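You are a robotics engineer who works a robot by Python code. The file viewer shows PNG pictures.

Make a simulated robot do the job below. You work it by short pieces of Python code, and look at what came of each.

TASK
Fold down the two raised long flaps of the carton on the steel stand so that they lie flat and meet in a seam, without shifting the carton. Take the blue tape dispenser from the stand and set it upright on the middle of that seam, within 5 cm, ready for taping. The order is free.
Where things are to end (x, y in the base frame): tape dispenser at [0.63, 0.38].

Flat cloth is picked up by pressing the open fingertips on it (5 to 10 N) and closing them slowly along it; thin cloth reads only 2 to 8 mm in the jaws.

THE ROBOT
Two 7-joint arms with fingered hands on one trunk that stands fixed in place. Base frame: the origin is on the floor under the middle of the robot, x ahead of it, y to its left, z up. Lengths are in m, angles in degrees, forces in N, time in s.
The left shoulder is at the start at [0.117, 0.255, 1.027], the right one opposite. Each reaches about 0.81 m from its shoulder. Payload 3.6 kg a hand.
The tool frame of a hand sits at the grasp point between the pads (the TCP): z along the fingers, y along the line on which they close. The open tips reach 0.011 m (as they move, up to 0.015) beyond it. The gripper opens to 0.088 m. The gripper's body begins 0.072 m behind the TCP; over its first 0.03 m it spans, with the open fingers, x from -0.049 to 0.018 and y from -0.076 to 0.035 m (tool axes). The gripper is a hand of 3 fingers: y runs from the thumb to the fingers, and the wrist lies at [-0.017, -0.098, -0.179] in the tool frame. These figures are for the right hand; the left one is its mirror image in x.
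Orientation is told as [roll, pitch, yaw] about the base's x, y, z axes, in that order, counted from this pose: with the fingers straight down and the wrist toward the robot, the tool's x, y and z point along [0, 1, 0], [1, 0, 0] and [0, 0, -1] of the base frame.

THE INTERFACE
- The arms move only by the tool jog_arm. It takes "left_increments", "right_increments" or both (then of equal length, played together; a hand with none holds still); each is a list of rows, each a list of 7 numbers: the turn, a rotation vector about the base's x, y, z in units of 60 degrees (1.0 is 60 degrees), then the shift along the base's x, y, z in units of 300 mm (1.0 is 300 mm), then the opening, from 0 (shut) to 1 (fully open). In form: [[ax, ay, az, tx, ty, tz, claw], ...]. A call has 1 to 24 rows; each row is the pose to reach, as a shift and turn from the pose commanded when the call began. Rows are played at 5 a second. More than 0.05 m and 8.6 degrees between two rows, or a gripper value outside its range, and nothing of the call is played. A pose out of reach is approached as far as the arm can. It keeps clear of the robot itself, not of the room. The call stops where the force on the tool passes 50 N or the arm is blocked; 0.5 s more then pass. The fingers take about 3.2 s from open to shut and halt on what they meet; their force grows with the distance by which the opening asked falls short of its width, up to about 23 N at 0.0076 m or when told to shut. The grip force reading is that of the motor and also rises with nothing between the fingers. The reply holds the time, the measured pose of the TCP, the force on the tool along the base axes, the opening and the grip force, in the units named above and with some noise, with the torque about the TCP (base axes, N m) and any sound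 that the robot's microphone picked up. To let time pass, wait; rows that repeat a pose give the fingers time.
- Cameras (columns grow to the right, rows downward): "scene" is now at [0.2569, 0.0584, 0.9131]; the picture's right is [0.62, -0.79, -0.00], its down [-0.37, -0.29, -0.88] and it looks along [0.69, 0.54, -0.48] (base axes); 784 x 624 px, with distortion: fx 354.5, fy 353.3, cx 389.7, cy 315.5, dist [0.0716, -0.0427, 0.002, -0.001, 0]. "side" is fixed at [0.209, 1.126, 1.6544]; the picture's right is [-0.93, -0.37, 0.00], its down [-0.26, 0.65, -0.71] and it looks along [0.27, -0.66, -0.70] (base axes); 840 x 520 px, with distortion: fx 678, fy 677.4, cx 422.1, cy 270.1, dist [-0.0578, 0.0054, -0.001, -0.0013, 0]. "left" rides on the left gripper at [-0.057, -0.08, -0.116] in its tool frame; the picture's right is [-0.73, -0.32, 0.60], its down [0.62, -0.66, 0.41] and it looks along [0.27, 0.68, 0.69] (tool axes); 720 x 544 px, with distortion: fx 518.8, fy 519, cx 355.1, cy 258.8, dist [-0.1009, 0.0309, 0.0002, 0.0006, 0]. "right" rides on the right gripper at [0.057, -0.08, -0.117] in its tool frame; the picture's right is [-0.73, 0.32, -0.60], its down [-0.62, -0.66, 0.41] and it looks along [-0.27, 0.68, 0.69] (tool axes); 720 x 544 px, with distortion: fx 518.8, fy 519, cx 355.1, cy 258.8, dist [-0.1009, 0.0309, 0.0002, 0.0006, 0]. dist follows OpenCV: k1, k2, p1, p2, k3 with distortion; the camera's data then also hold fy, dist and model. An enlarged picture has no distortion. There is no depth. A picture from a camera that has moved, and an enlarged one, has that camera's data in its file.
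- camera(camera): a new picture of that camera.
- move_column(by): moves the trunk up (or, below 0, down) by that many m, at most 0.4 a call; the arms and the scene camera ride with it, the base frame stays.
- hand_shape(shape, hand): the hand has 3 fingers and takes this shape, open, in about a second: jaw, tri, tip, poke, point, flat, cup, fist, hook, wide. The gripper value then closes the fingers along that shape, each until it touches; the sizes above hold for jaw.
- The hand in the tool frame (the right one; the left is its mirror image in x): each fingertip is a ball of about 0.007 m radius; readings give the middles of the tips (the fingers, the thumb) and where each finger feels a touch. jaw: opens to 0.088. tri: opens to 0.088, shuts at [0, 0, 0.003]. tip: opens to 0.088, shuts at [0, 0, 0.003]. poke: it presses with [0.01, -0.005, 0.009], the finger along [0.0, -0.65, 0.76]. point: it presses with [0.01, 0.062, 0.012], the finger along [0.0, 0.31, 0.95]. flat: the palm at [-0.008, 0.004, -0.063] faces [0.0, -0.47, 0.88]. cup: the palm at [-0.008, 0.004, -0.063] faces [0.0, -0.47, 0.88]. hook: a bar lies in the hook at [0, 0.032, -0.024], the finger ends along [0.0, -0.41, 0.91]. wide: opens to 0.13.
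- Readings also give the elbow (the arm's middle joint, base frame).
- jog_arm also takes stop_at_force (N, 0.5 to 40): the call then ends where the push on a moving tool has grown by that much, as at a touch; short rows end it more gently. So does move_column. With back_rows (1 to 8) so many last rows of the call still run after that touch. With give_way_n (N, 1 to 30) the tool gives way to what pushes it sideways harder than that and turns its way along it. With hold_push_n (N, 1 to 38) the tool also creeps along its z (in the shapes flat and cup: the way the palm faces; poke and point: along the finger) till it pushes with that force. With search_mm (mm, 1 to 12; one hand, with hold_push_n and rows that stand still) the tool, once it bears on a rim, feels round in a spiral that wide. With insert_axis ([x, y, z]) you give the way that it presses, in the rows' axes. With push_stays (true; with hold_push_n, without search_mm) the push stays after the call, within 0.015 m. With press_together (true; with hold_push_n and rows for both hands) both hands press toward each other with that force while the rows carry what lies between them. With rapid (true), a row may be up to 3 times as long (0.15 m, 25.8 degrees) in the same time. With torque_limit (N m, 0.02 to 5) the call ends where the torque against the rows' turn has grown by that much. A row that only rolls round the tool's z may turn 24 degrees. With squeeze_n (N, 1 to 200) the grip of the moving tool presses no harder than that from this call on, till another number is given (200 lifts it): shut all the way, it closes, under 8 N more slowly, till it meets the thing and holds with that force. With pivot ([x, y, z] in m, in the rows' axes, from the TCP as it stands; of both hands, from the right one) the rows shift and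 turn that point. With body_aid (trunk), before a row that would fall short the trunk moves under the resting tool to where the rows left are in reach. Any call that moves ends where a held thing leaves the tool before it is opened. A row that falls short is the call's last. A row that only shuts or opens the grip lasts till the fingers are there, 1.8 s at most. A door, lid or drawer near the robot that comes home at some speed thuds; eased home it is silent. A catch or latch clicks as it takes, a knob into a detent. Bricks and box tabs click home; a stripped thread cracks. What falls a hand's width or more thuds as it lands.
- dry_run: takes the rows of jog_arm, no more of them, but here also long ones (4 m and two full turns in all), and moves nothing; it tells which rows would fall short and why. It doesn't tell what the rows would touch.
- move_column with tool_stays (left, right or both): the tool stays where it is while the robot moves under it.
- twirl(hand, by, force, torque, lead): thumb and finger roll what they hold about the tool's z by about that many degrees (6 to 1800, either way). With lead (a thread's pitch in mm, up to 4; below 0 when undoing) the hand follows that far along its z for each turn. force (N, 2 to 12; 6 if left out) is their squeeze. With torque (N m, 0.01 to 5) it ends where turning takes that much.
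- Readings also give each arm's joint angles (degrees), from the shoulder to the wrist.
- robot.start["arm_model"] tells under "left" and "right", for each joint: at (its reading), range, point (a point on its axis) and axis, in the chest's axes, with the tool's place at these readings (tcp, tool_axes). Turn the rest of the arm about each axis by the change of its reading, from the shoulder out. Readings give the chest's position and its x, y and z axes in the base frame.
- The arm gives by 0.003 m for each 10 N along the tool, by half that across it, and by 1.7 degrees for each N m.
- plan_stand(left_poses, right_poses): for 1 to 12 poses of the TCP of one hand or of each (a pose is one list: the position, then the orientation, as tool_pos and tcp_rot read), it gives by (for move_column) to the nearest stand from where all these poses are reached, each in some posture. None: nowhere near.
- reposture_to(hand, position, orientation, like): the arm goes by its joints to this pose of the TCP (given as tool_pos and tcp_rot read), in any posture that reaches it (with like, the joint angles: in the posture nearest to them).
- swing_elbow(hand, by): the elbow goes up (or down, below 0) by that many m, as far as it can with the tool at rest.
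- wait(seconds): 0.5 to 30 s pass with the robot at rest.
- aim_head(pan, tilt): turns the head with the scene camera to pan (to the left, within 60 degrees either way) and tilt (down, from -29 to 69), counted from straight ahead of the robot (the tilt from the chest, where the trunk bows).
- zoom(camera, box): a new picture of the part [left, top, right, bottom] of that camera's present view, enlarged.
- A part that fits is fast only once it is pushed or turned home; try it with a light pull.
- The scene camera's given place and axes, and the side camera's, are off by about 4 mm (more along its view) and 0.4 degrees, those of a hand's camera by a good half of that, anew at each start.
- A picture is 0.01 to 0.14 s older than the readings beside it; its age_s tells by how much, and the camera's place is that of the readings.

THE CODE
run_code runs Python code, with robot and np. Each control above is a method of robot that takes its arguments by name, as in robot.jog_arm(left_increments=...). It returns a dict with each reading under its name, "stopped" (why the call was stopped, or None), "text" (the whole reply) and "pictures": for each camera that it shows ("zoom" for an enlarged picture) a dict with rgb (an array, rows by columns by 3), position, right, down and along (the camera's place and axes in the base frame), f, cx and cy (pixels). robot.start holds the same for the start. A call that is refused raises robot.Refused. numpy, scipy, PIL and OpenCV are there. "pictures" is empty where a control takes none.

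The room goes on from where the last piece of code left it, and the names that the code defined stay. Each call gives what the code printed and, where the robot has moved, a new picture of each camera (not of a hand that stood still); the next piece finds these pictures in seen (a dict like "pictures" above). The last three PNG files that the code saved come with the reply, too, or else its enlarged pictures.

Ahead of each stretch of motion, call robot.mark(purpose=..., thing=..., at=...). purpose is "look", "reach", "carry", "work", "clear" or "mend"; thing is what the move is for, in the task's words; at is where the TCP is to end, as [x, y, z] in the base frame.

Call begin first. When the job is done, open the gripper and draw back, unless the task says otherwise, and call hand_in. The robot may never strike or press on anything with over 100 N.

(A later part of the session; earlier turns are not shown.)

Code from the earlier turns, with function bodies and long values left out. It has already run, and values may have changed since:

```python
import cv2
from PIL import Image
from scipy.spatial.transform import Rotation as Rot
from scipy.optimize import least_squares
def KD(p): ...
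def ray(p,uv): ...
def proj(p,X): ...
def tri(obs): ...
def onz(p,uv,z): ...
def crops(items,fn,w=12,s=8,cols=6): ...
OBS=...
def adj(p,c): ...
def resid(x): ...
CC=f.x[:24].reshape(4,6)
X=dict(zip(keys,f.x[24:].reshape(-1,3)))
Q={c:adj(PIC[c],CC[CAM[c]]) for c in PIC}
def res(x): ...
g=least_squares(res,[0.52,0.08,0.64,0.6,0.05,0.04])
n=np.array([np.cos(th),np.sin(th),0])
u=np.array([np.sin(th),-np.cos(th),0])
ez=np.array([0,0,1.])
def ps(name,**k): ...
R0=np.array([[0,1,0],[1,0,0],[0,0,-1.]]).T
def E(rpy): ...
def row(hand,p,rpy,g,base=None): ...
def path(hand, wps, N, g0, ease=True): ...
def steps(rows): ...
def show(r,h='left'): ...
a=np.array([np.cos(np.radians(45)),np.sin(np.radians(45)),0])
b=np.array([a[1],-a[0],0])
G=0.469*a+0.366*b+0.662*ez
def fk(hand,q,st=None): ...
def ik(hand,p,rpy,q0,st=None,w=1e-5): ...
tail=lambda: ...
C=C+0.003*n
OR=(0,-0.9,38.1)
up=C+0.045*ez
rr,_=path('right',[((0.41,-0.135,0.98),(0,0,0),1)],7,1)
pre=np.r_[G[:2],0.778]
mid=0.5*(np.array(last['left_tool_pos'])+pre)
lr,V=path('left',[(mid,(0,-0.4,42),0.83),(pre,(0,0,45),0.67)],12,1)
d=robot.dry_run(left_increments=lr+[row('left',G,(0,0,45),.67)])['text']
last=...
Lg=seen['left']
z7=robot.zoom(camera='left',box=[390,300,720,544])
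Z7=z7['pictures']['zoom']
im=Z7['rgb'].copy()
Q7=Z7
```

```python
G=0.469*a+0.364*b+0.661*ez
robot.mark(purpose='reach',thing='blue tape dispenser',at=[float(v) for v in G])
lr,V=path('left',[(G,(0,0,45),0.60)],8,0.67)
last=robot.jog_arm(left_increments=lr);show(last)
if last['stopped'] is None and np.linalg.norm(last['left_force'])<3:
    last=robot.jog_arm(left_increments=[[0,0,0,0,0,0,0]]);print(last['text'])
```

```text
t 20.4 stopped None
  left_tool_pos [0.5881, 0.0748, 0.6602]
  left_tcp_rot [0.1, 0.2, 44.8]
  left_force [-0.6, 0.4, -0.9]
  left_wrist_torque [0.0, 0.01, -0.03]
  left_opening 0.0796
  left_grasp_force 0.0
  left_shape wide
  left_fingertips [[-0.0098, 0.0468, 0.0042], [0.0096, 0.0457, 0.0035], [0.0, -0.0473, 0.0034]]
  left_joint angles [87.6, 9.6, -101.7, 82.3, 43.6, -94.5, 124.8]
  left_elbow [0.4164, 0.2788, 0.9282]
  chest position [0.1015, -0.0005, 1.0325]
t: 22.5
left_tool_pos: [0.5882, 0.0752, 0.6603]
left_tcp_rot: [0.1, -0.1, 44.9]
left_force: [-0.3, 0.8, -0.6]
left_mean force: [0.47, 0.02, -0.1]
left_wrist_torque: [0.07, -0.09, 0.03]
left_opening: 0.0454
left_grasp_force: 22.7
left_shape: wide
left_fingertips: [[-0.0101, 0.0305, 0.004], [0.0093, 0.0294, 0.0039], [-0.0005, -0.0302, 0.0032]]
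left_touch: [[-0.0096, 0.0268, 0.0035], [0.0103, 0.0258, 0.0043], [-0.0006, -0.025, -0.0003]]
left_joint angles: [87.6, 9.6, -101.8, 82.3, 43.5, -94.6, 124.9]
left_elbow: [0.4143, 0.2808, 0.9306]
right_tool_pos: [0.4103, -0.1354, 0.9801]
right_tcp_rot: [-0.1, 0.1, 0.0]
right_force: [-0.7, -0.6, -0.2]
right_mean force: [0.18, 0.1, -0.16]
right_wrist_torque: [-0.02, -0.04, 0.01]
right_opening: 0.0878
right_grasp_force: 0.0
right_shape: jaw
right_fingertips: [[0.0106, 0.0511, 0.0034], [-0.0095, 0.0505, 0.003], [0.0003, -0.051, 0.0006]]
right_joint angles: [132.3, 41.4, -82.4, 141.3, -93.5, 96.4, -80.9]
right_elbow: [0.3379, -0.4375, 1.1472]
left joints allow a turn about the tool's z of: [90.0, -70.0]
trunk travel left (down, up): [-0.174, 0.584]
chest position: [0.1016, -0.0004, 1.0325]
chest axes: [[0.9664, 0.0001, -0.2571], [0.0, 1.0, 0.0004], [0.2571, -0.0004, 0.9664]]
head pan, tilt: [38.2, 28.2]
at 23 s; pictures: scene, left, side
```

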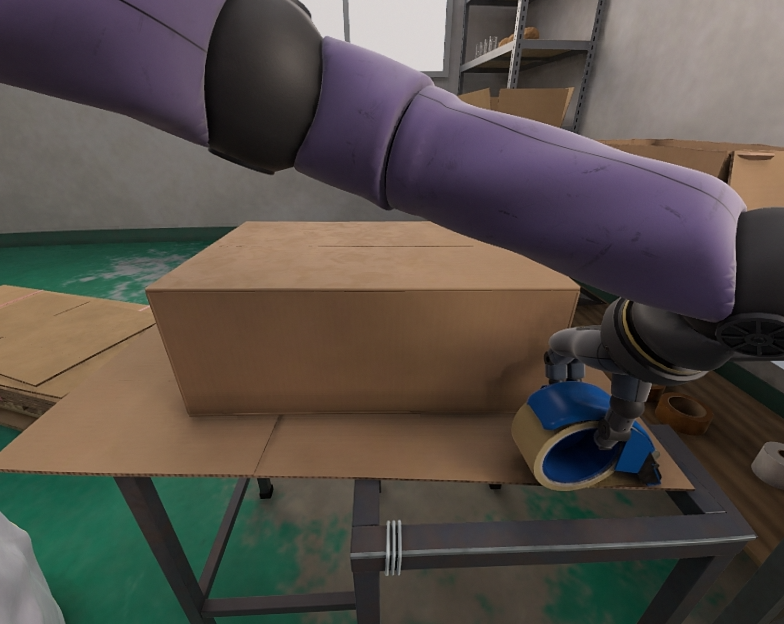

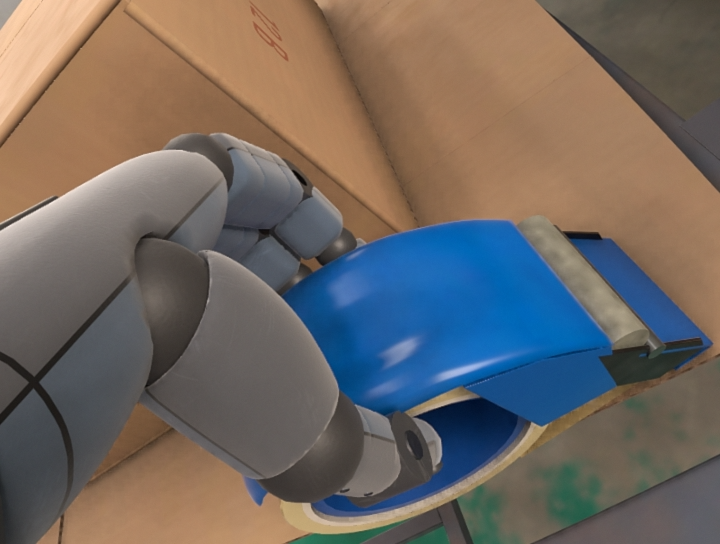

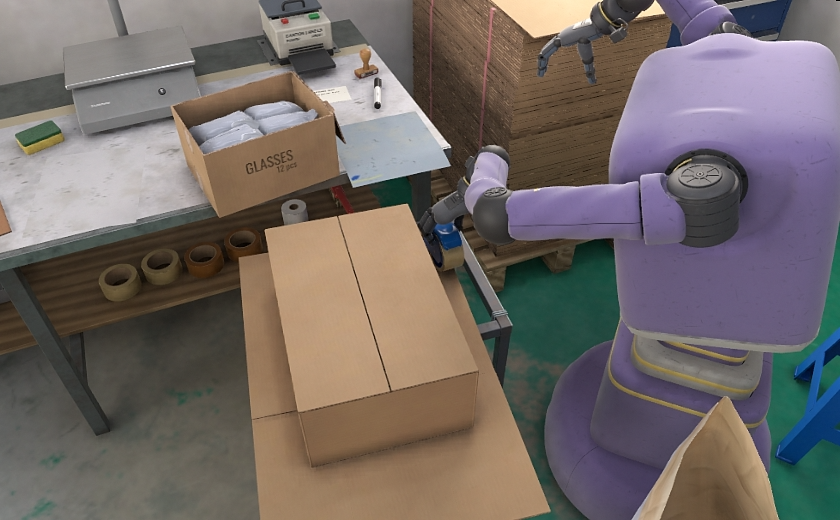

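```python
Lh=seen['left'];Gm=np.array(last['left_tool_pos'])
PL=C-0.006*u;PL[2]=0.757+0.076
robot.mark(purpose='carry',thing='blue tape dispenser',at=[float(v) for v in PL])
def at(p,z): return np.r_[p[:2],z]
w=[(at(Gm,0.72),(0,0,45),0),(at(Gm-0.02*u,0.81),(0,0,43.5),0),(at(Gm-0.065*u+0.025*n,0.868),(0,0,42),0),(at(0.45*Gm+0.55*PL,0.876),(0,0,39.5),0),(at(PL,0.858),(0,0,38.1),0)]
lr,V=path('left',w,20,0);print(steps(lr))
for v in V: print(round((v[:3]-C)@n+0.1465,3),round(v[2]-0.076-0.757,3),end=' | ')
d=robot.dry_run(left_increments=lr)['text'];print(d)
if d.startswith('every'):
    last=robot.jog_arm(left_increments=lr);print(last['text'])
```

```text
(np.float64(0.034886630262086764), np.float64(0.773181919556353))
-0.08 -0.162 | -0.08 -0.147 | -0.08 -0.128 | -0.08 -0.106 | -0.081 -0.08 | -0.082 -0.053 | -0.081 -0.026 | -0.075 0.003 | -0.064 0.028 | -0.047 0.037 | -0.02 0.04 | 0.011 0.042 | 0.04 0.043 | 0.062 0.042 | 0.082 0.041 | 0.101 0.038 | 0.117 0.034 | 0.13 0.031 | 0.14 0.027 | 0.147 0.025 | every row is in reach
left fingertips at the last pose, as now bent (base frame): [[0.662, 0.397, 0.854], [0.65, 0.413, 0.854], [0.609, 0.368, 0.855]]
t: 27.5
left_tool_pos: [0.6325, 0.3866, 0.858]
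left_tcp_rot: [-0.2, 0.4, 38.4]
left_force: [0.3, -1.3, -2.7]
left_wrist_torque: [0.03, 0.03, -0.03]
left_opening: 0.0446
left_grasp_force: 23.5
left_shape: wide
left_fingertips: [[-0.0101, 0.0305, 0.004], [0.0093, 0.0294, 0.0039], [-0.0005, -0.0302, 0.0032]]
left_touch: [[-0.0099, 0.0239, 0.003], [0.0103, 0.0252, 0.0029], [-0.0011, -0.0263, -0.0015]]
left_joint angles: [115.6, 58.0, -101.9, 99.3, 58.7, -80.3, 83.4]
left_elbow: [0.3033, 0.5046, 1.0573]
right_tool_pos: [0.4107, -0.1342, 0.9811]
right_tcp_rot: [-0.1, 0.1, 0.0]
right_force: [0.5, 0.6, -0.3]
right_wrist_torque: [-0.01, 0.0, 0.01]
right_opening: 0.0878
right_grasp_force: 0.1
right_shape: jaw
right_fingertips: [[0.0106, 0.0511, 0.0034], [-0.0095, 0.0505, 0.003], [0.0003, -0.051, 0.0006]]
right_joint angles: [132.4, 41.4, -82.3, 141.2, -93.3, 96.5, -80.9]
right_elbow: [0.3379, -0.4375, 1.1472]
left joints allow a turn about the tool's z of: [140.0, -110.0]
trunk travel left (down, up): [-0.174, 0.584]
chest position: [0.1019, 0.001, 1.031]
chest axes: [[0.9661, -0.0001, -0.2582], [0.0, 1.0, -0.0006], [0.2582, 0.0006, 0.9661]]
head pan, tilt: [38.2, 28.2]
at 28 s; pictures: scene, left, side
```

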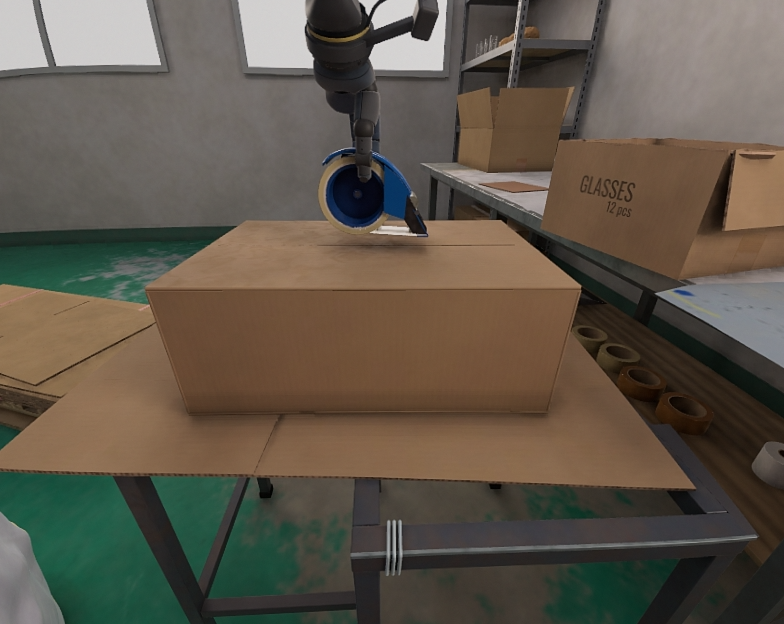

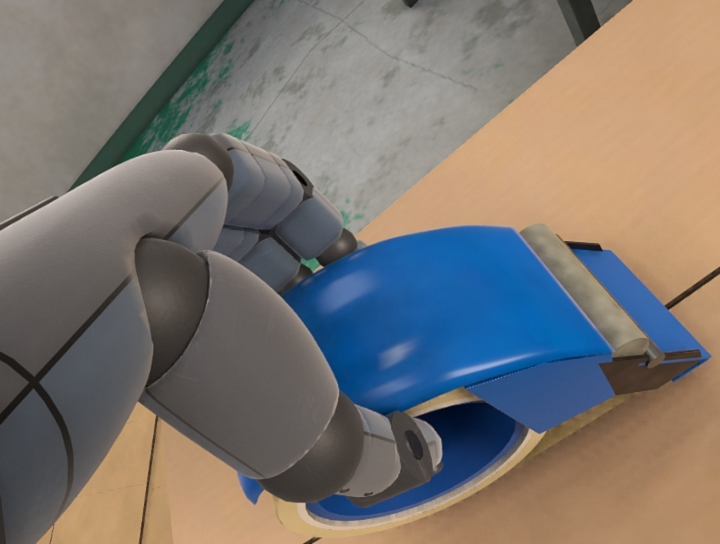

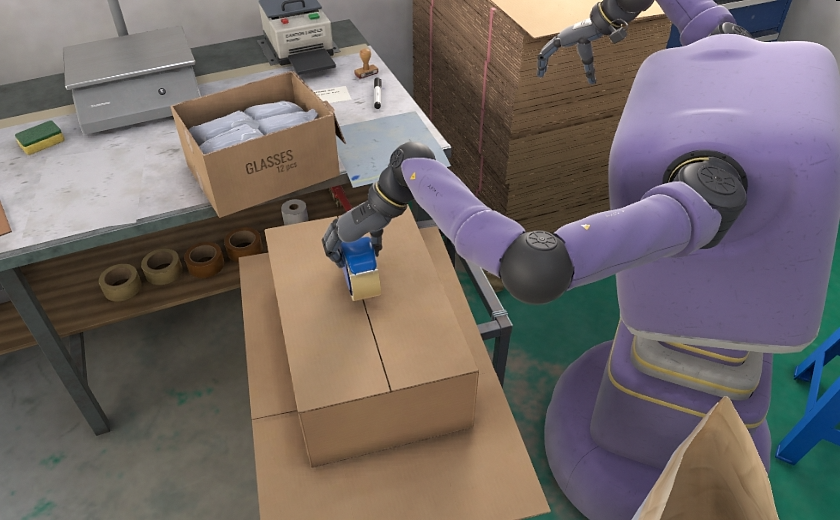

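```python
robot.mark(purpose='carry',thing='blue tape dispenser',at=[float(v) for v in PL])
lr,V=path('left',[(at(PL,0.831),(0,0,38.1),0)],8,0)
last=robot.jog_arm(left_increments=lr,stop_at_force=5);show(last);print([l for l in last['text'].split('\n') if 'heard' in l])
```

```text
t 29.6 stopped None
  left_tool_pos [0.6311, 0.3892, 0.8328]
  left_tcp_rot [-0.2, 0.1, 38.2]
  left_force [-0.3, 1.5, 0.2]
  left_wrist_torque [-0.07, -0.06, 0.02]
  left_opening 0.0213
  left_grasp_force 23.2
  left_shape wide
  left_fingertips [[-0.0099, 0.017, 0.0029], [0.0097, 0.016, 0.0026], [0.0006, -0.0142, -0.0005]]
  left_touch [[-0.0102, 0.0221, -0.0137], [0.0089, 0.0219, -0.0157], [-0.0021, -0.0251, -0.0381]]
  left_joint angles [112.5, 58.4, -102.5, 99.7, 55.9, -78.0, 85.2]
  left_elbow [0.3032, 0.5041, 1.0458]
  chest position [0.1016, 0.001, 1.0311]
[]
at 30 s; pictures: scene, left, side
```

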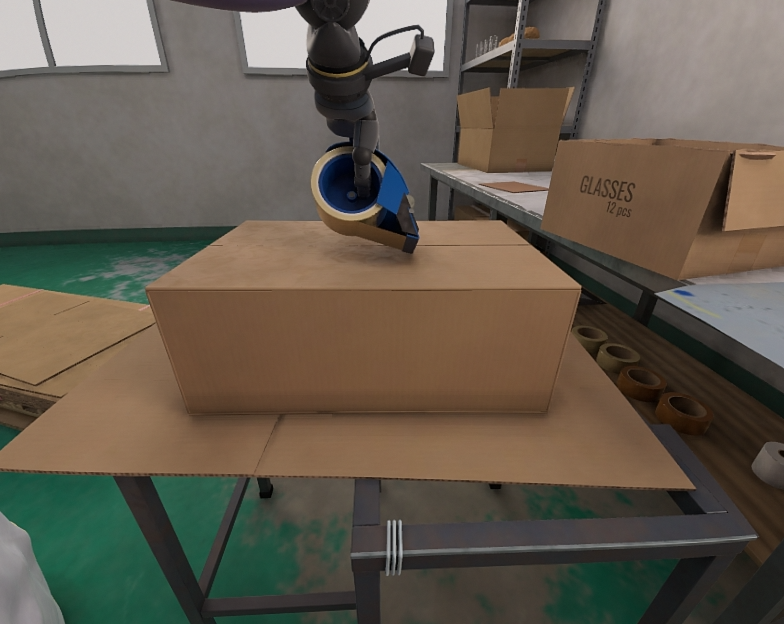

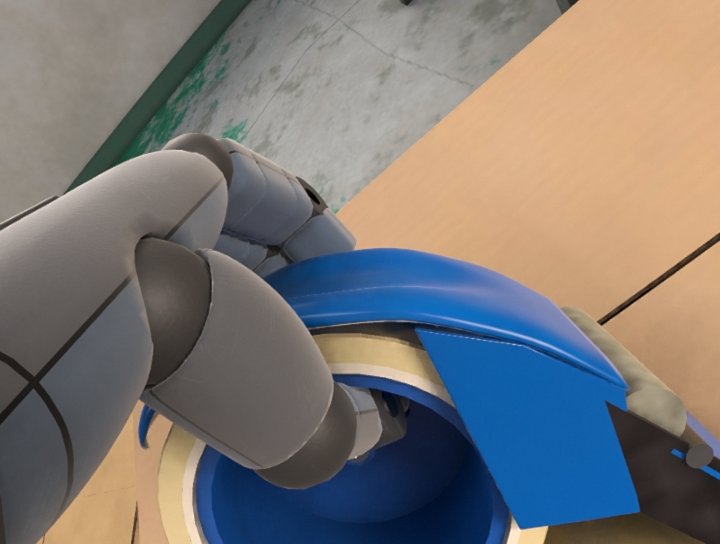

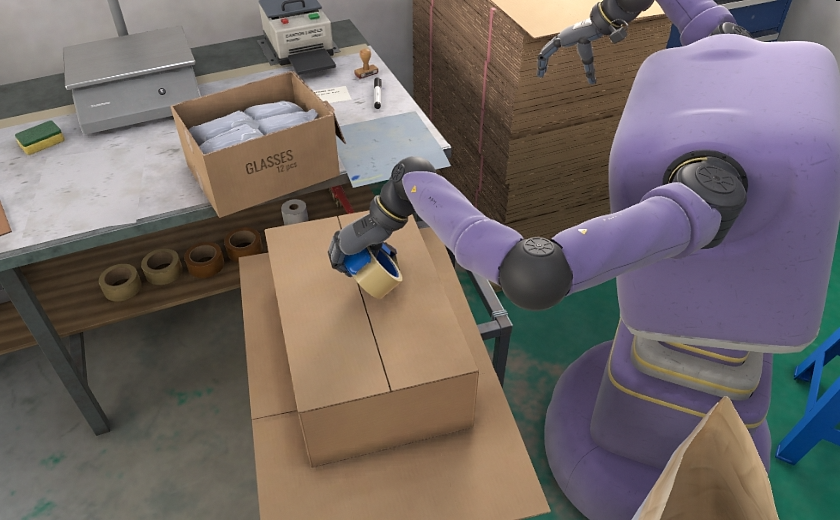

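```python
Lt=seen['left']
za=robot.zoom(camera='scene',box=[290,125,450,265])['pictures']['zoom']
zb=robot.zoom(camera='side',box=[310,215,430,315])['pictures']['zoom']
Image.fromarray(za['rgb']).save('za.png');Image.fromarray(zb['rgb']).save('zb.png')
Lt2=robot.camera(camera='left')['pictures']['left'];Image.fromarray(Lt2['rgb']).resize((1440,1088),Image.LANCZOS).save('zc.png')
```

```text
at 30 s; pictures: za.png, zb.png, zc.png
```

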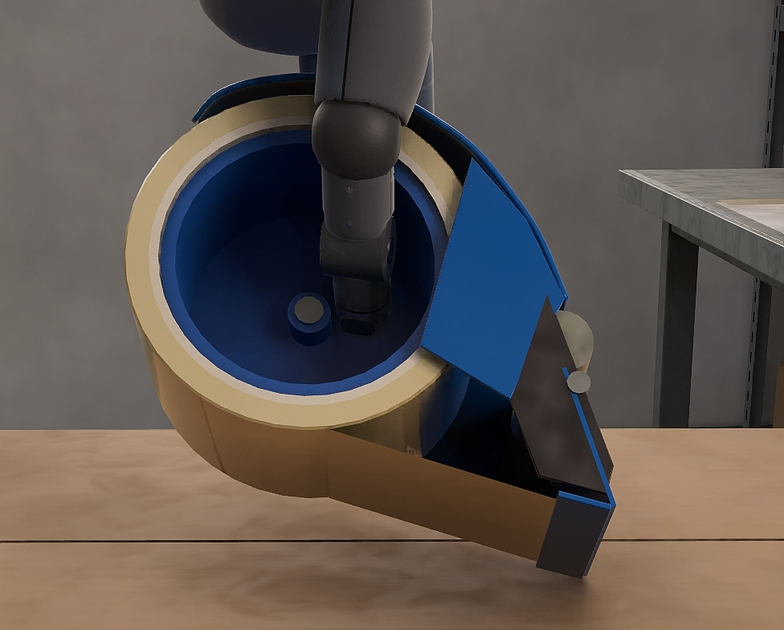

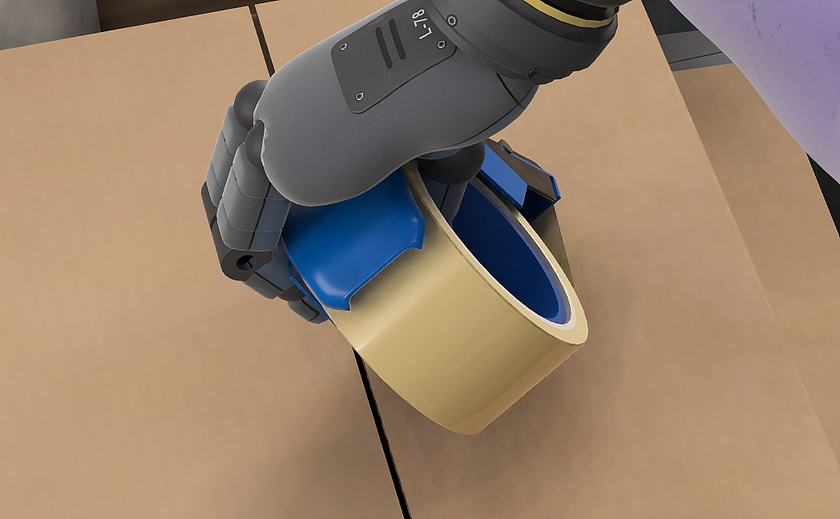

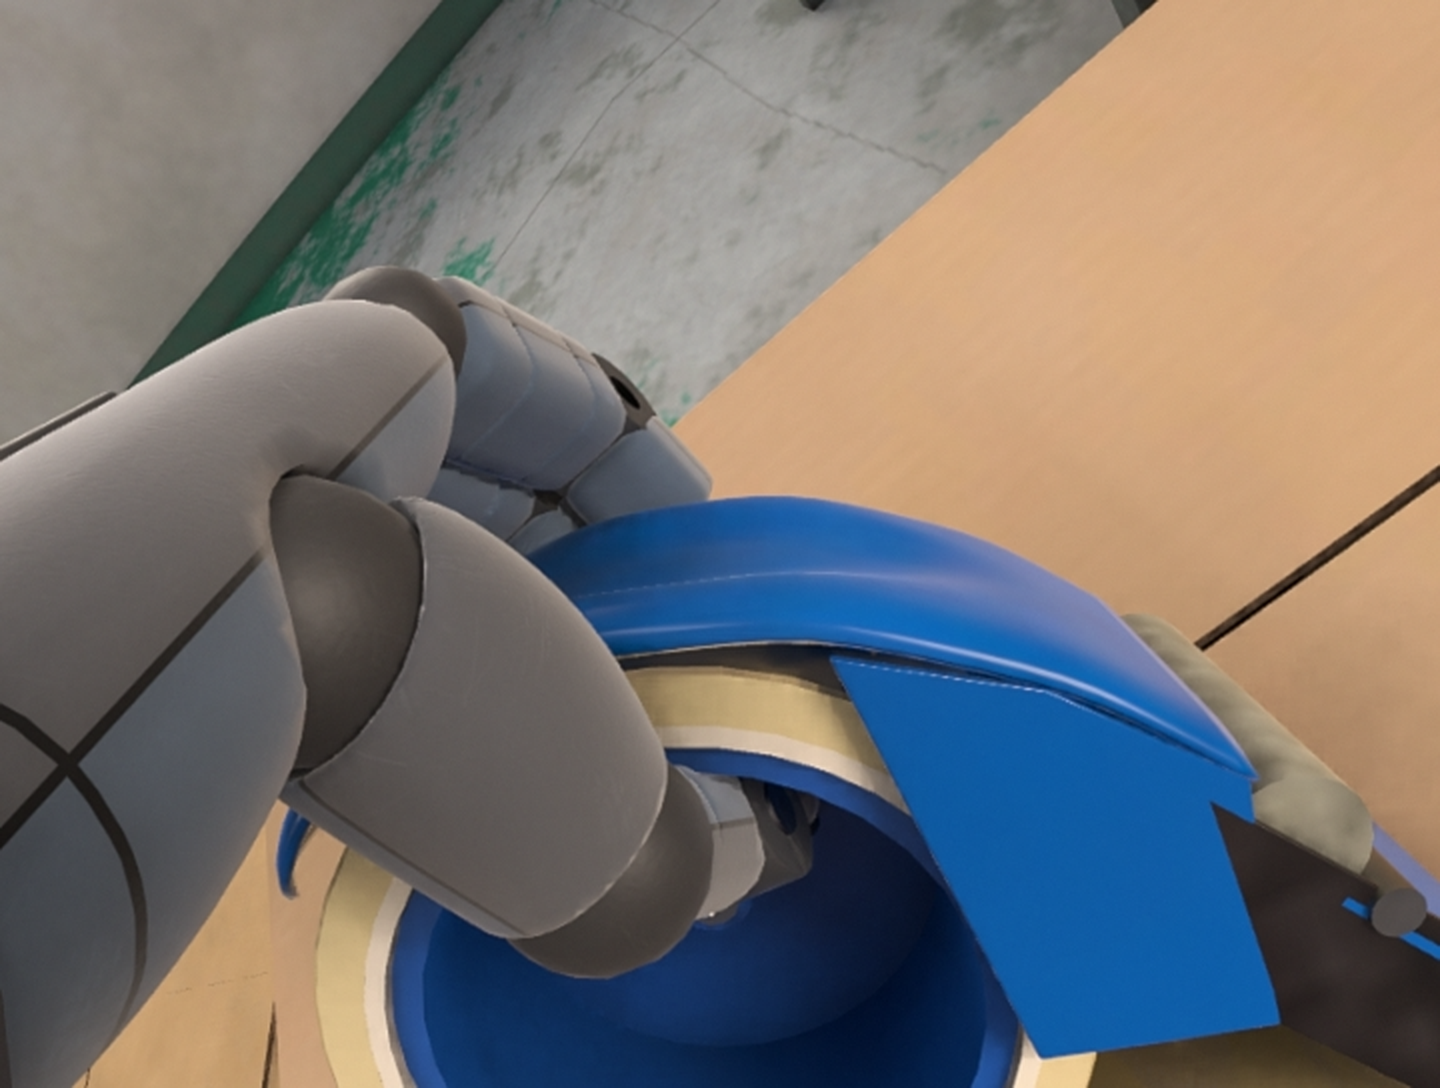

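```python
mk=['hf','hn','npt','npb','bc','bt','foot','footF']
M0=np.array([X[k] for k in mk[:-1]]+[X['foot']+0.051*a])
obs0=[(Q[c],k,uv) for k in mk[:-1] for c,uv in OBS[k]]
obs0+=[(Lh,k,uv) for k,uv in dict(npt=(463,386),npb=(541,426),bc=(617,385),bt=(598,357),foot=(712,344),footF=(610,239),hn=(259,506)).items()]
obs0+=[(Z7,k,np.array(uv)/1.5) for k,uv in dict(npt=(614,523),npb=(714,566),bc=(873,485),bt=(856,449),foot=(1079,398),footF=(832,125)).items()]
zaq=adj(za,CC[0]);zbq=adj(zb,CC[1])
obs1=[(zaq,k,uv) for k,uv in dict(hn=(193,121),npt=(471,158),npb=(420,346),bc=(511,400),bt=(548,296),foot=(615,505),footF=(586,577)).items()]
obs1+=[(zbq,k,uv) for k,uv in dict(hf=(349,310),hn=(421,249),npb=(522,208),foot=(560,197)).items()]
obs1+=[(Lt2,k,np.array(uv)/2) for k,uv in dict(npt=(832,657),npb=(1042,1057),bc=(1279,1022),bt=(1211,801),hn=(294,897)).items()]
def rerr(p,Y,uv):
    o,d=ray(p,uv);return np.cross(Y-o,d)
def rs(x):
    M=dict(zip(mk,x[6:].reshape(-1,3)));R=Rot.from_rotvec(x[:3])
    return np.concatenate([rerr(p,M[k],uv) for p,k,uv in obs0]+[rerr(p,R.apply(M[k]-Gm)+x[3:6],uv) for p,k,uv in obs1])
f=least_squares(rs,np.r_[0,0,0,last['left_tool_pos'],M0.ravel()]);print('rms',np.sqrt(np.mean(f.fun**2)*3))
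M=dict(zip(mk,f.x[6:].reshape(-1,3)));Rd=Rot.from_rotvec(f.x[:3]);td=f.x[3:6]
B=np.array([u,n,ez])
for k in mk: print(k,'model(b,a,z)',np.array([b,a,ez])@(M[k]-Gm),'now(u,n,z)',B@(Rd.apply(M[k]-Gm)+td-C))
print('rotvec (u,n,z)',B@Rd.as_rotvec(degrees=True),'origin',B@(td-C),'up',B@Rd.apply(ez),'axis',B@Rd.apply(a),'fwd',B@Rd.apply(b))
Rgoal=Rot.from_euler('z',38.1-45,degrees=True);Rc=Rgoal*Rd.inv();print('correction',B@Rc.as_rotvec(degrees=True))
Rh=Rc*E(last['left_tcp_rot']);ph=PL+Rc.apply(np.array(last['left_tool_pos'])-td);print(Rh.as_euler('xyz',degrees=True),ph,B@(ph-C))
q,e=ik('left',ph,Rh.as_euler('xyz',degrees=True),np.array(last['left_joint angles']));print(q,e,fk('left',q)[2])
```

```text
rms 0.001588977106287524
hf model(b,a,z) [-0.0493  0.0134  0.0012] now(u,n,z) [-0.0509  0.012   0.0994]
hn model(b,a,z) [-0.0499 -0.0179  0.001 ] now(u,n,z) [-0.0492 -0.0126  0.1185]
npt model(b,a,z) [ 0.0249 -0.029   0.0062] now(u,n,z) [ 0.0251 -0.0256  0.1108]
npb model(b,a,z) [ 0.0252 -0.0281 -0.0485] now(u,n,z) [ 0.0114 -0.0582  0.0691]
bc model(b,a,z) [ 0.0508 -0.0277 -0.0559] now(u,n,z) [ 0.0341 -0.065   0.057 ]
bt model(b,a,z) [ 0.0529 -0.0288 -0.0255] now(u,n,z) [ 0.044  -0.0476  0.08  ]
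foot model(b,a,z) [ 0.0832 -0.0273 -0.079 ] now(u,n,z) [ 0.0595 -0.082   0.0313]
footF model(b,a,z) [ 0.0834  0.0273 -0.0756] now(u,n,z) [ 0.0564 -0.037   0.0005]
rotvec (u,n,z) [-39.1151  13.3742  -7.3611] origin [-0.0027 -0.0041  0.0945] up [0.255  0.6089 0.7512] axis [-0.0753  0.787  -0.6124] fwd [ 0.964  -0.0996 -0.2465]
correction [ 38.212  -15.6925   0.7628]
[-18.9995 -37.3807  45.3938] [0.6435 0.3976 0.8205] [-0.0066  0.0155  0.0635]
[  97.8463   62.8368 -107.7469  112.8089   -2.4239  -78.5247  124.1325] 2.8104225009490306e-06 [[0.1173 0.1861 1.0273]
 [0.1173 0.2541 1.0274]
 [0.1597 0.3374 1.0223]
 [0.282  0.5191 0.9988]
 [0.3555 0.4694 0.9602]
 [0.4664 0.3235 0.8913]
 [0.5127 0.3501 0.8784]]
at 30 s; pictures: none, as the robot has not moved
```

```python
rc=Gm-0.010*b+(0.047-0.076)*ez
hull=[M['foot']-Gm,M['footF']-Gm]+[rc-Gm+s*0.025*a+0.047*(np.cos(t)*b+np.sin(t)*ez) for s in(-1,1) for t in np.linspace(0,2*np.pi,48)]
hull=np.array(hull);hull[:2,2]=-0.076
p0=np.array(last['left_tool_pos']);H0=E(last['left_tcp_rot'])
lr=[];N=12
for i in range(1,N+1):
    t=i/N;s=0.3*t+0.7*(3*t*t-2*t**3);Ri=Rot.from_rotvec(Rc.as_rotvec()*s)
    o=td+(PL-td)*s;clear=0.008*min(1,i/3)
    o[2]=0.757+clear-(Ri*Rd).apply(hull)[:,2].min()
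    p=o+Ri.apply(p0-td);Hh=Ri*H0
    lr.append(row('left',p,Hh.as_euler('xyz',degrees=True),0))
    print(p,(p+Hh.as_matrix()@R0@[-0.057,-0.08,-0.116])[2].round(3))
print(steps(lr));d=robot.dry_run(left_increments=lr)['text'];print(d)
if d.startswith('every'):
    robot.mark(purpose='mend',thing='blue tape dispenser',at=[float(v) for v in p])
    last=robot.jog_arm(left_increments=lr);show(last)
    za=robot.zoom(camera='scene',box=[290,125,450,265])['pictures']['zoom']
    zb=robot.zoom(camera='side',box=[310,215,430,315])['pictures']['zoom']
    Image.fromarray(za['rgb']).save('za.png');Image.fromarray(zb['rgb']).save('zb.png')
```

```text
[0.6316 0.3895 0.8356] 0.95
[0.6325 0.3901 0.8385] 0.951
[0.6337 0.3908 0.8414] 0.95
[0.635  0.3917 0.8412] 0.945
[0.6364 0.3926 0.8406] 0.938
[0.6379 0.3936 0.8394] 0.93
[0.6392 0.3945 0.8378] 0.921
[0.6405 0.3954 0.8358] 0.911
[0.6416 0.3962 0.8336] 0.902
[0.6425 0.3968 0.8315] 0.893
[0.6431 0.3973 0.8297] 0.886
[0.6435 0.3976 0.8285] 0.882
(np.float64(0.0031522977470768046), np.float64(4.614550034793562))
every row is in reach
left fingertips at the last pose, as now bent (base frame): [[0.66, 0.398, 0.837], [0.65, 0.414, 0.832], [0.636, 0.389, 0.818]]
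t 32.4 stopped None
  left_tool_pos [0.6442, 0.3955, 0.8263]
  left_tcp_rot [-18.5, -37.7, 45.2]
  left_force [0.3, 0.3, -3.6]
  left_wrist_torque [0.03, 0.01, 0.02]
  left_opening 0.0212
  left_grasp_force 23.0
  left_shape wide
  left_fingertips [[-0.0102, 0.0163, 0.0015], [0.0097, 0.0157, 0.0019], [0.0006, -0.0142, -0.0005]]
  left_touch [[-0.0099, 0.0215, -0.0141], [0.0087, 0.0212, -0.0165], [-0.0026, -0.0242, -0.0379]]
  left_joint angles [100.6, 63.0, -109.6, 114.4, -1.4, -79.8, 123.6]
  left_elbow [0.2841, 0.5204, 1.0061]
  chest position [0.1019, 0.001, 1.0309]
at 32 s; pictures: scene, left, side, za.png, zb.png
```

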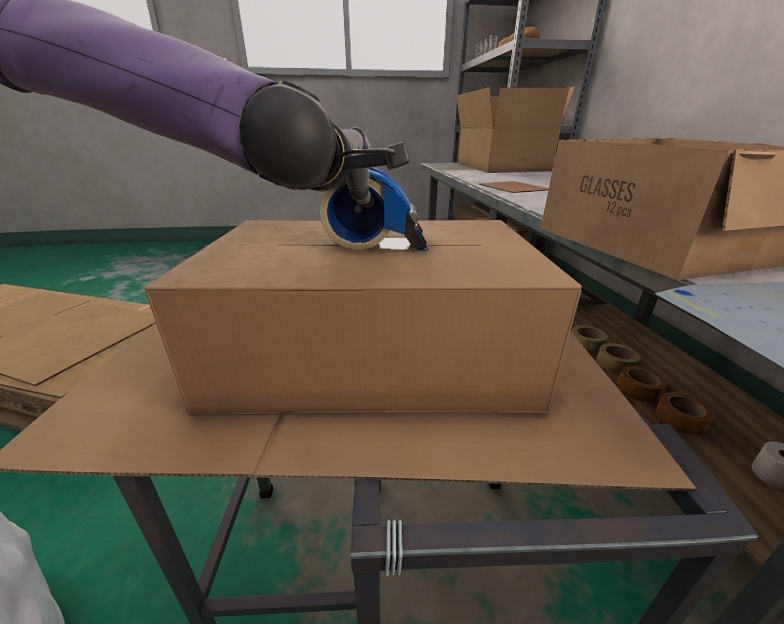

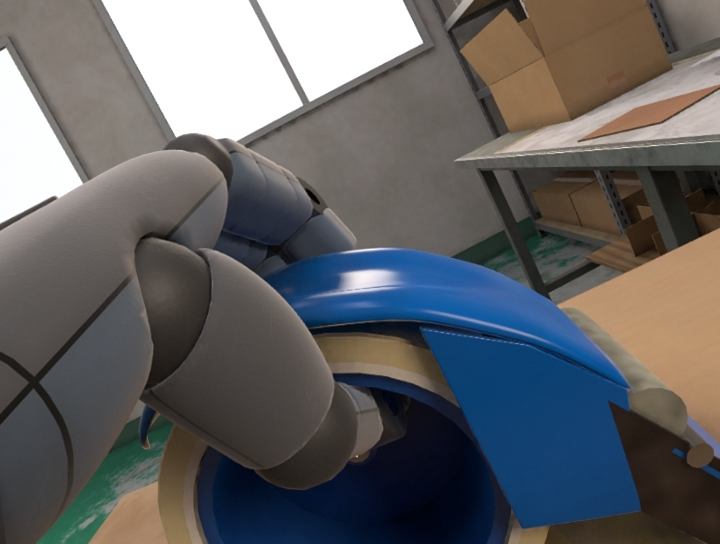

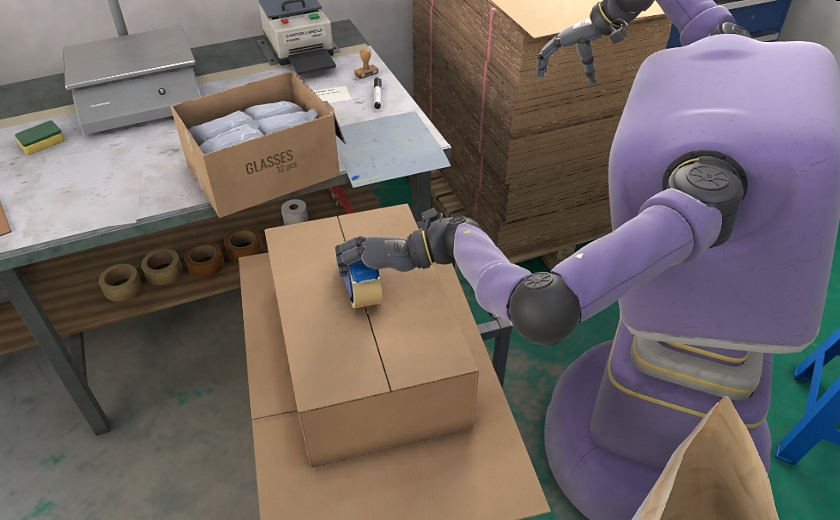

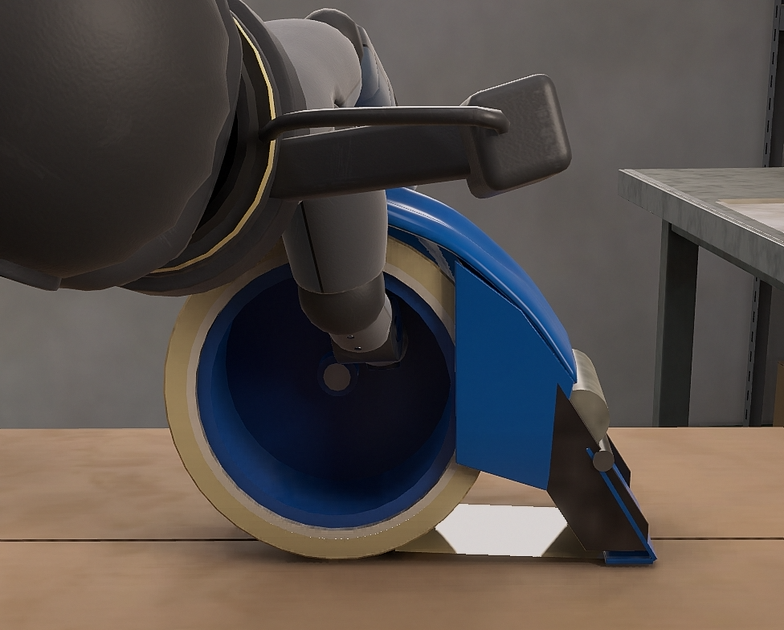

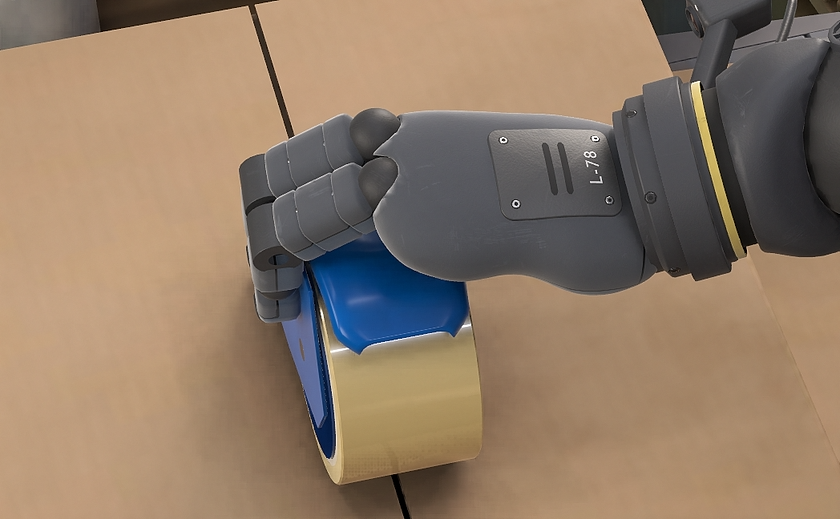

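```python
Hr=Rh.as_euler('xyz',degrees=True);pd=at(ph,0.8180)
robot.mark(purpose='carry',thing='blue tape dispenser',at=[float(v) for v in pd])
lr,V=path('left',[(pd,Hr,0)],5,0,ease=False)
last=robot.jog_arm(left_increments=lr,stop_at_force=4);show(last)
za=robot.zoom(camera='scene',box=[290,125,450,265])['pictures']['zoom']
zb=robot.zoom(camera='side',box=[310,215,430,315])['pictures']['zoom']
Image.fromarray(za['rgb']).save('za.png');Image.fromarray(zb['rgb']).save('zb.png')
Rt=E(last['left_tcp_rot']).as_matrix()@R0
for tp in ([0,-0.014,0],[0,-0.03,0.003],[0,-0.051,0.001],[0,-0.072,-0.012]):
    print('thumb rel. hub centre (u,n,z)',B@(last['left_tool_pos']+Rt@tp-(at(PL,0.757+0.047)-0.010*u)))
```

```text
t 33.7 stopped stopped in row 4 (left hand): the force on the tool changed by as much as was asked; the commanded pose now lies on the row's line, as far along as the tool got
  left_tool_pos [0.6443, 0.3982, 0.8259]
  left_tcp_rot [-18.4, -37.4, 45.1]
  left_force [0.2, -0.1, -1.1]
  left_wrist_torque [0.02, 0.07, 0.02]
  left_opening 0.0208
  left_grasp_force 23.0
  left_shape wide
  left_fingertips [[-0.0102, 0.0163, 0.0015], [0.0097, 0.0157, 0.0019], [0.0002, -0.0135, 0.0006]]
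  left_touch [[-0.0107, 0.0205, -0.0151], [0.0093, 0.0218, -0.0165], [-0.0031, -0.0258, -0.0377]]
  left_joint angles [100.4, 63.0, -109.4, 114.1, -1.3, -79.5, 123.6]
  left_elbow [0.2828, 0.5197, 1.0042]
  chest position [0.1017, 0.0009, 1.0309]
thumb rel. hub centre (u,n,z) [0.0108 0.0055 0.0134]
thumb rel. hub centre (u,n,z) [ 0.0131 -0.0053  0.0014]
thumb rel. hub centre (u,n,z) [ 0.0146 -0.0231 -0.0098]
thumb rel. hub centre (u,n,z) [ 0.0135 -0.0476 -0.0128]
at 34 s; pictures: scene, side, za.png, zb.png
```

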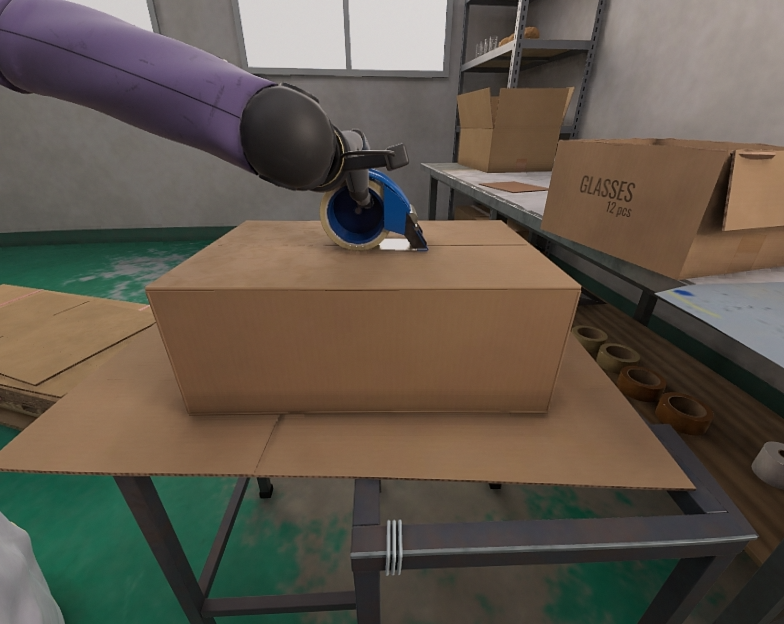

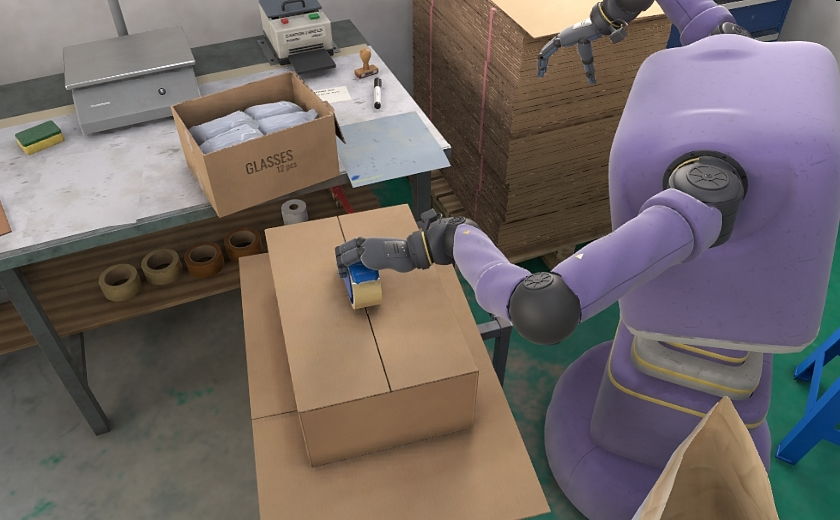

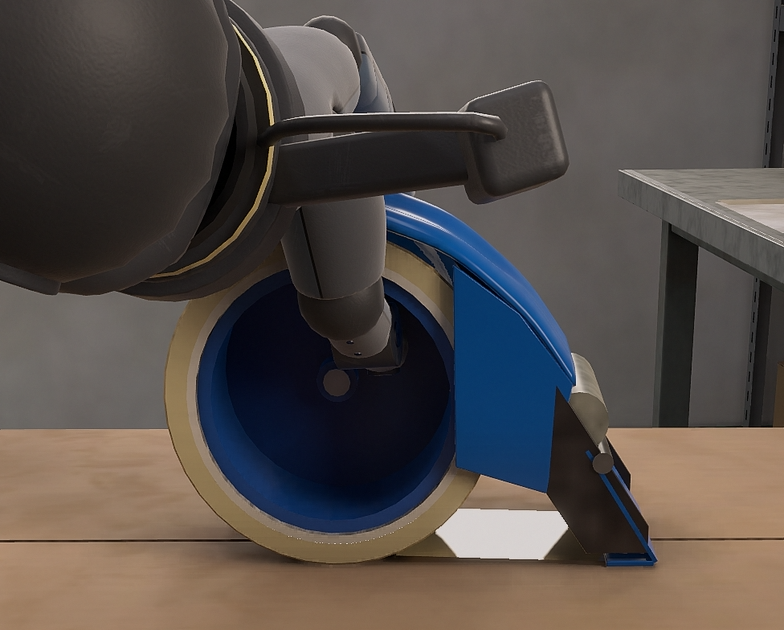

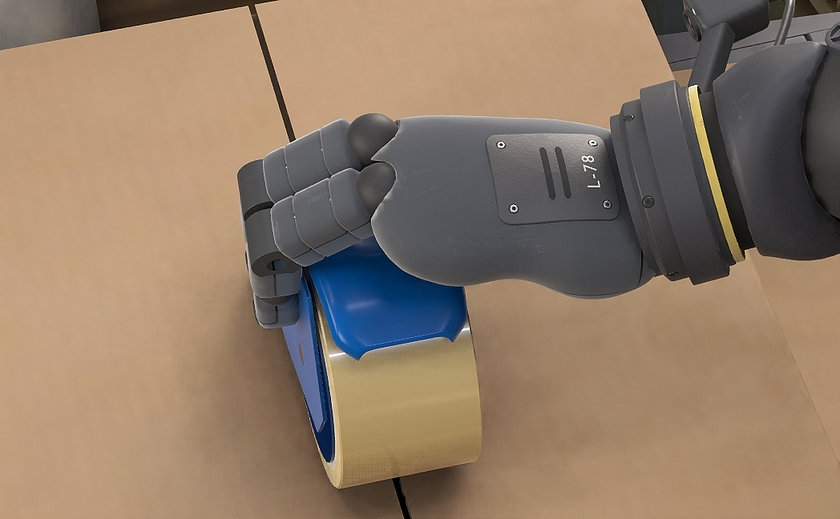

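```python
sh=-0.008*n-0.004*u+0.003*ez
robot.mark(purpose='clear',thing='blue tape dispenser',at=[float(v) for v in last['left_tool_pos']+sh])
gs=np.linspace(0.17,1,13)
lr=[[0,0,0,*[float(v) for v in sh*np.clip((g_-0.4)/0.6,0,1)/0.3],float(g_)] for g_ in gs]
last=robot.jog_arm(left_increments=lr);show(last);print([l for l in last['text'].split('\n') if 'heard' in l])
za=robot.zoom(camera='scene',box=[290,125,450,265])['pictures']['zoom']
zb=robot.zoom(camera='side',box=[310,215,430,315])['pictures']['zoom']
Image.fromarray(za['rgb']).save('za.png');Image.fromarray(zb['rgb']).save('zb.png')
Rt=E(last['left_tcp_rot']).as_matrix()@R0
for tp in last['left_fingertips']: print(B@(last['left_tool_pos']+Rt@tp-C))
```

```text
t 37.9 stopped None
  left_tool_pos [0.635, 0.3948, 0.8286]
  left_tcp_rot [-18.6, -37.5, 45.2]
  left_force [-0.1, 1.1, -0.7]
  left_wrist_torque [0.0, 0.02, 0.02]
  left_opening 0.1296
  left_grasp_force 0.1
  left_shape wide
  left_fingertips [[-0.0097, 0.0735, -0.0113], [0.0103, 0.0738, -0.0112], [-0.0011, -0.0712, -0.012]]
  left_joint angles [100.2, 64.1, -109.2, 116.5, -1.7, -80.9, 123.4]
  left_elbow [0.2797, 0.5229, 1.0054]
  chest position [0.1015, 0.0008, 1.0309]
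[]
[-0.0102  0.0573  0.1273]
[-0.0295  0.0591  0.1223]
[-0.0045 -0.0564  0.0376]
at 38 s; pictures: scene, left, side, za.png, zb.png
```

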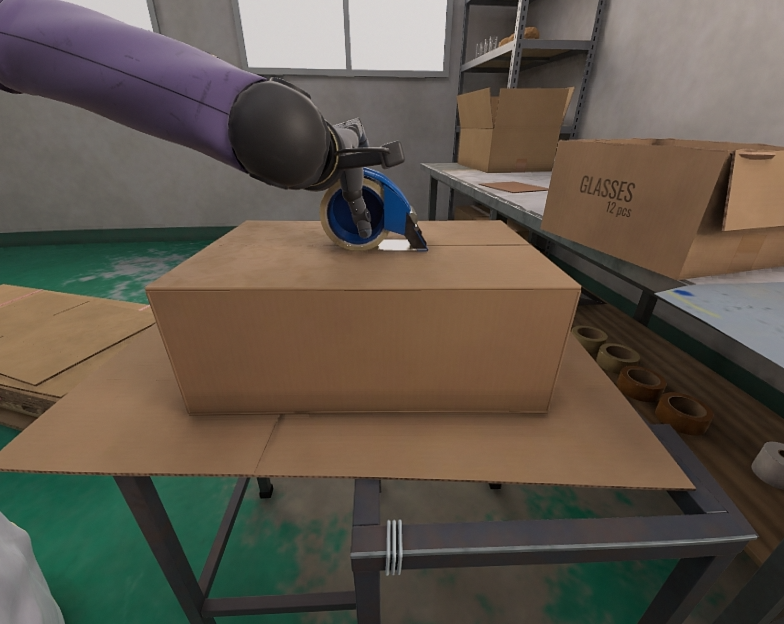

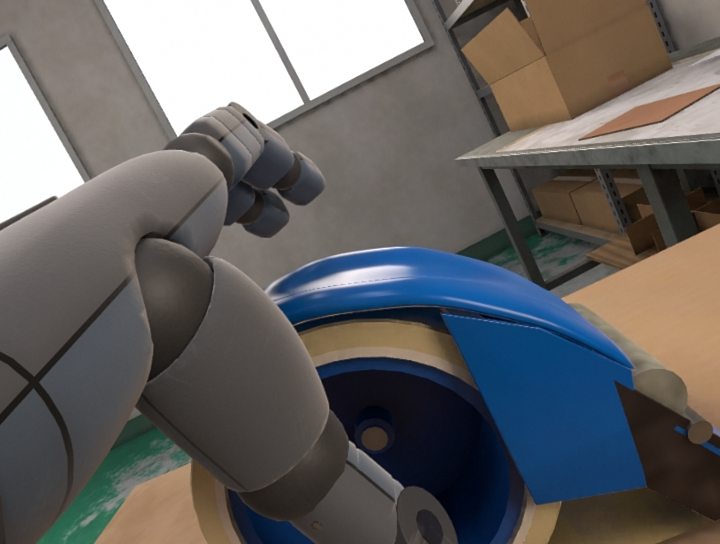

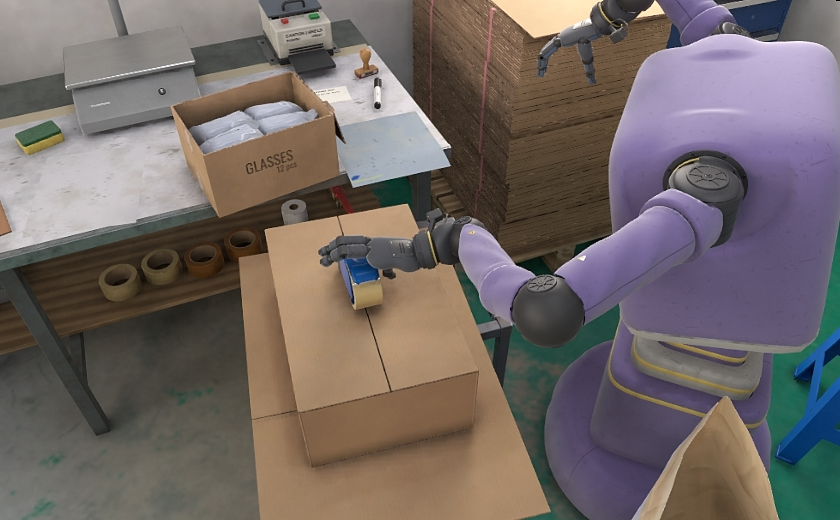

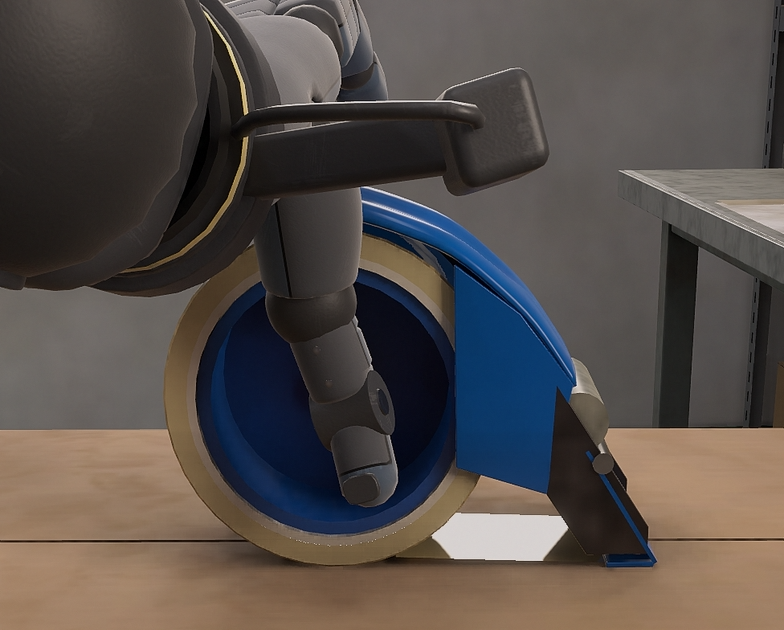

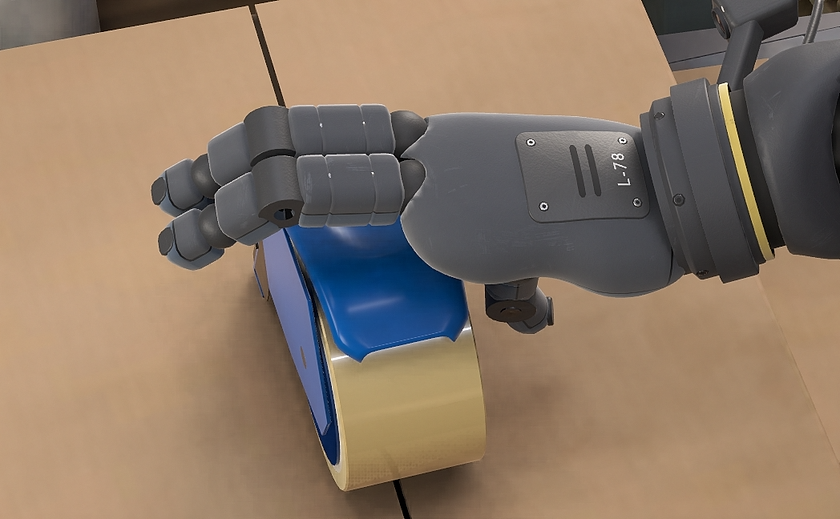

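```python
pe=np.array(last['left_tool_pos'])-0.07*n+0.17*ez
lr,V=path('left',[(pe,last['left_tcp_rot'],1)],8,1);d=robot.dry_run(left_increments=lr)['text'];print(d)
if d.startswith('every'):
    robot.mark(purpose='clear',thing='blue tape dispenser',at=[float(v) for v in pe])
    last=robot.jog_arm(left_increments=lr);show(last);print([l for l in last['text'].split('\n') if 'heard' in l])
    za=robot.zoom(camera='scene',box=[290,125,450,265])['pictures']['zoom']
    zb=robot.zoom(camera='side',box=[310,215,430,315])['pictures']['zoom']
    zc=robot.zoom(camera='side',box=[220,150,540,490])['pictures']['zoom']
    Image.fromarray(za['rgb']).save('za.png');Image.fromarray(zb['rgb']).save('zb.png');Image.fromarray(zc['rgb']).save('zc.png')
```

```text
every row is in reach
left fingertips at the last pose, as now bent (base frame): [[0.62, 0.383, 1.053], [0.609, 0.399, 1.048], [0.534, 0.308, 0.964]]
t 39.9 stopped None
  left_tool_pos [0.5805, 0.3484, 1.0003]
  left_tcp_rot [-18.5, -37.5, 45.1]
  left_force [-0.4, 0.9, 0.4]
  left_wrist_torque [0.05, 0.01, 0.02]
  left_opening 0.1298
  left_grasp_force 0.1
  left_shape wide
  left_fingertips [[-0.0097, 0.0735, -0.0113], [0.0103, 0.0738, -0.0112], [-0.001, -0.0707, -0.0127]]
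  left_joint angles [117.7, 66.5, -94.7, 134.5, 22.1, -98.0, 105.4]
  left_elbow [0.2621, 0.5303, 1.0583]
  chest position [0.1014, 0.0014, 1.0313]
[]
at 40 s; pictures: scene, left, side, za.png, zb.png, zc.png
```

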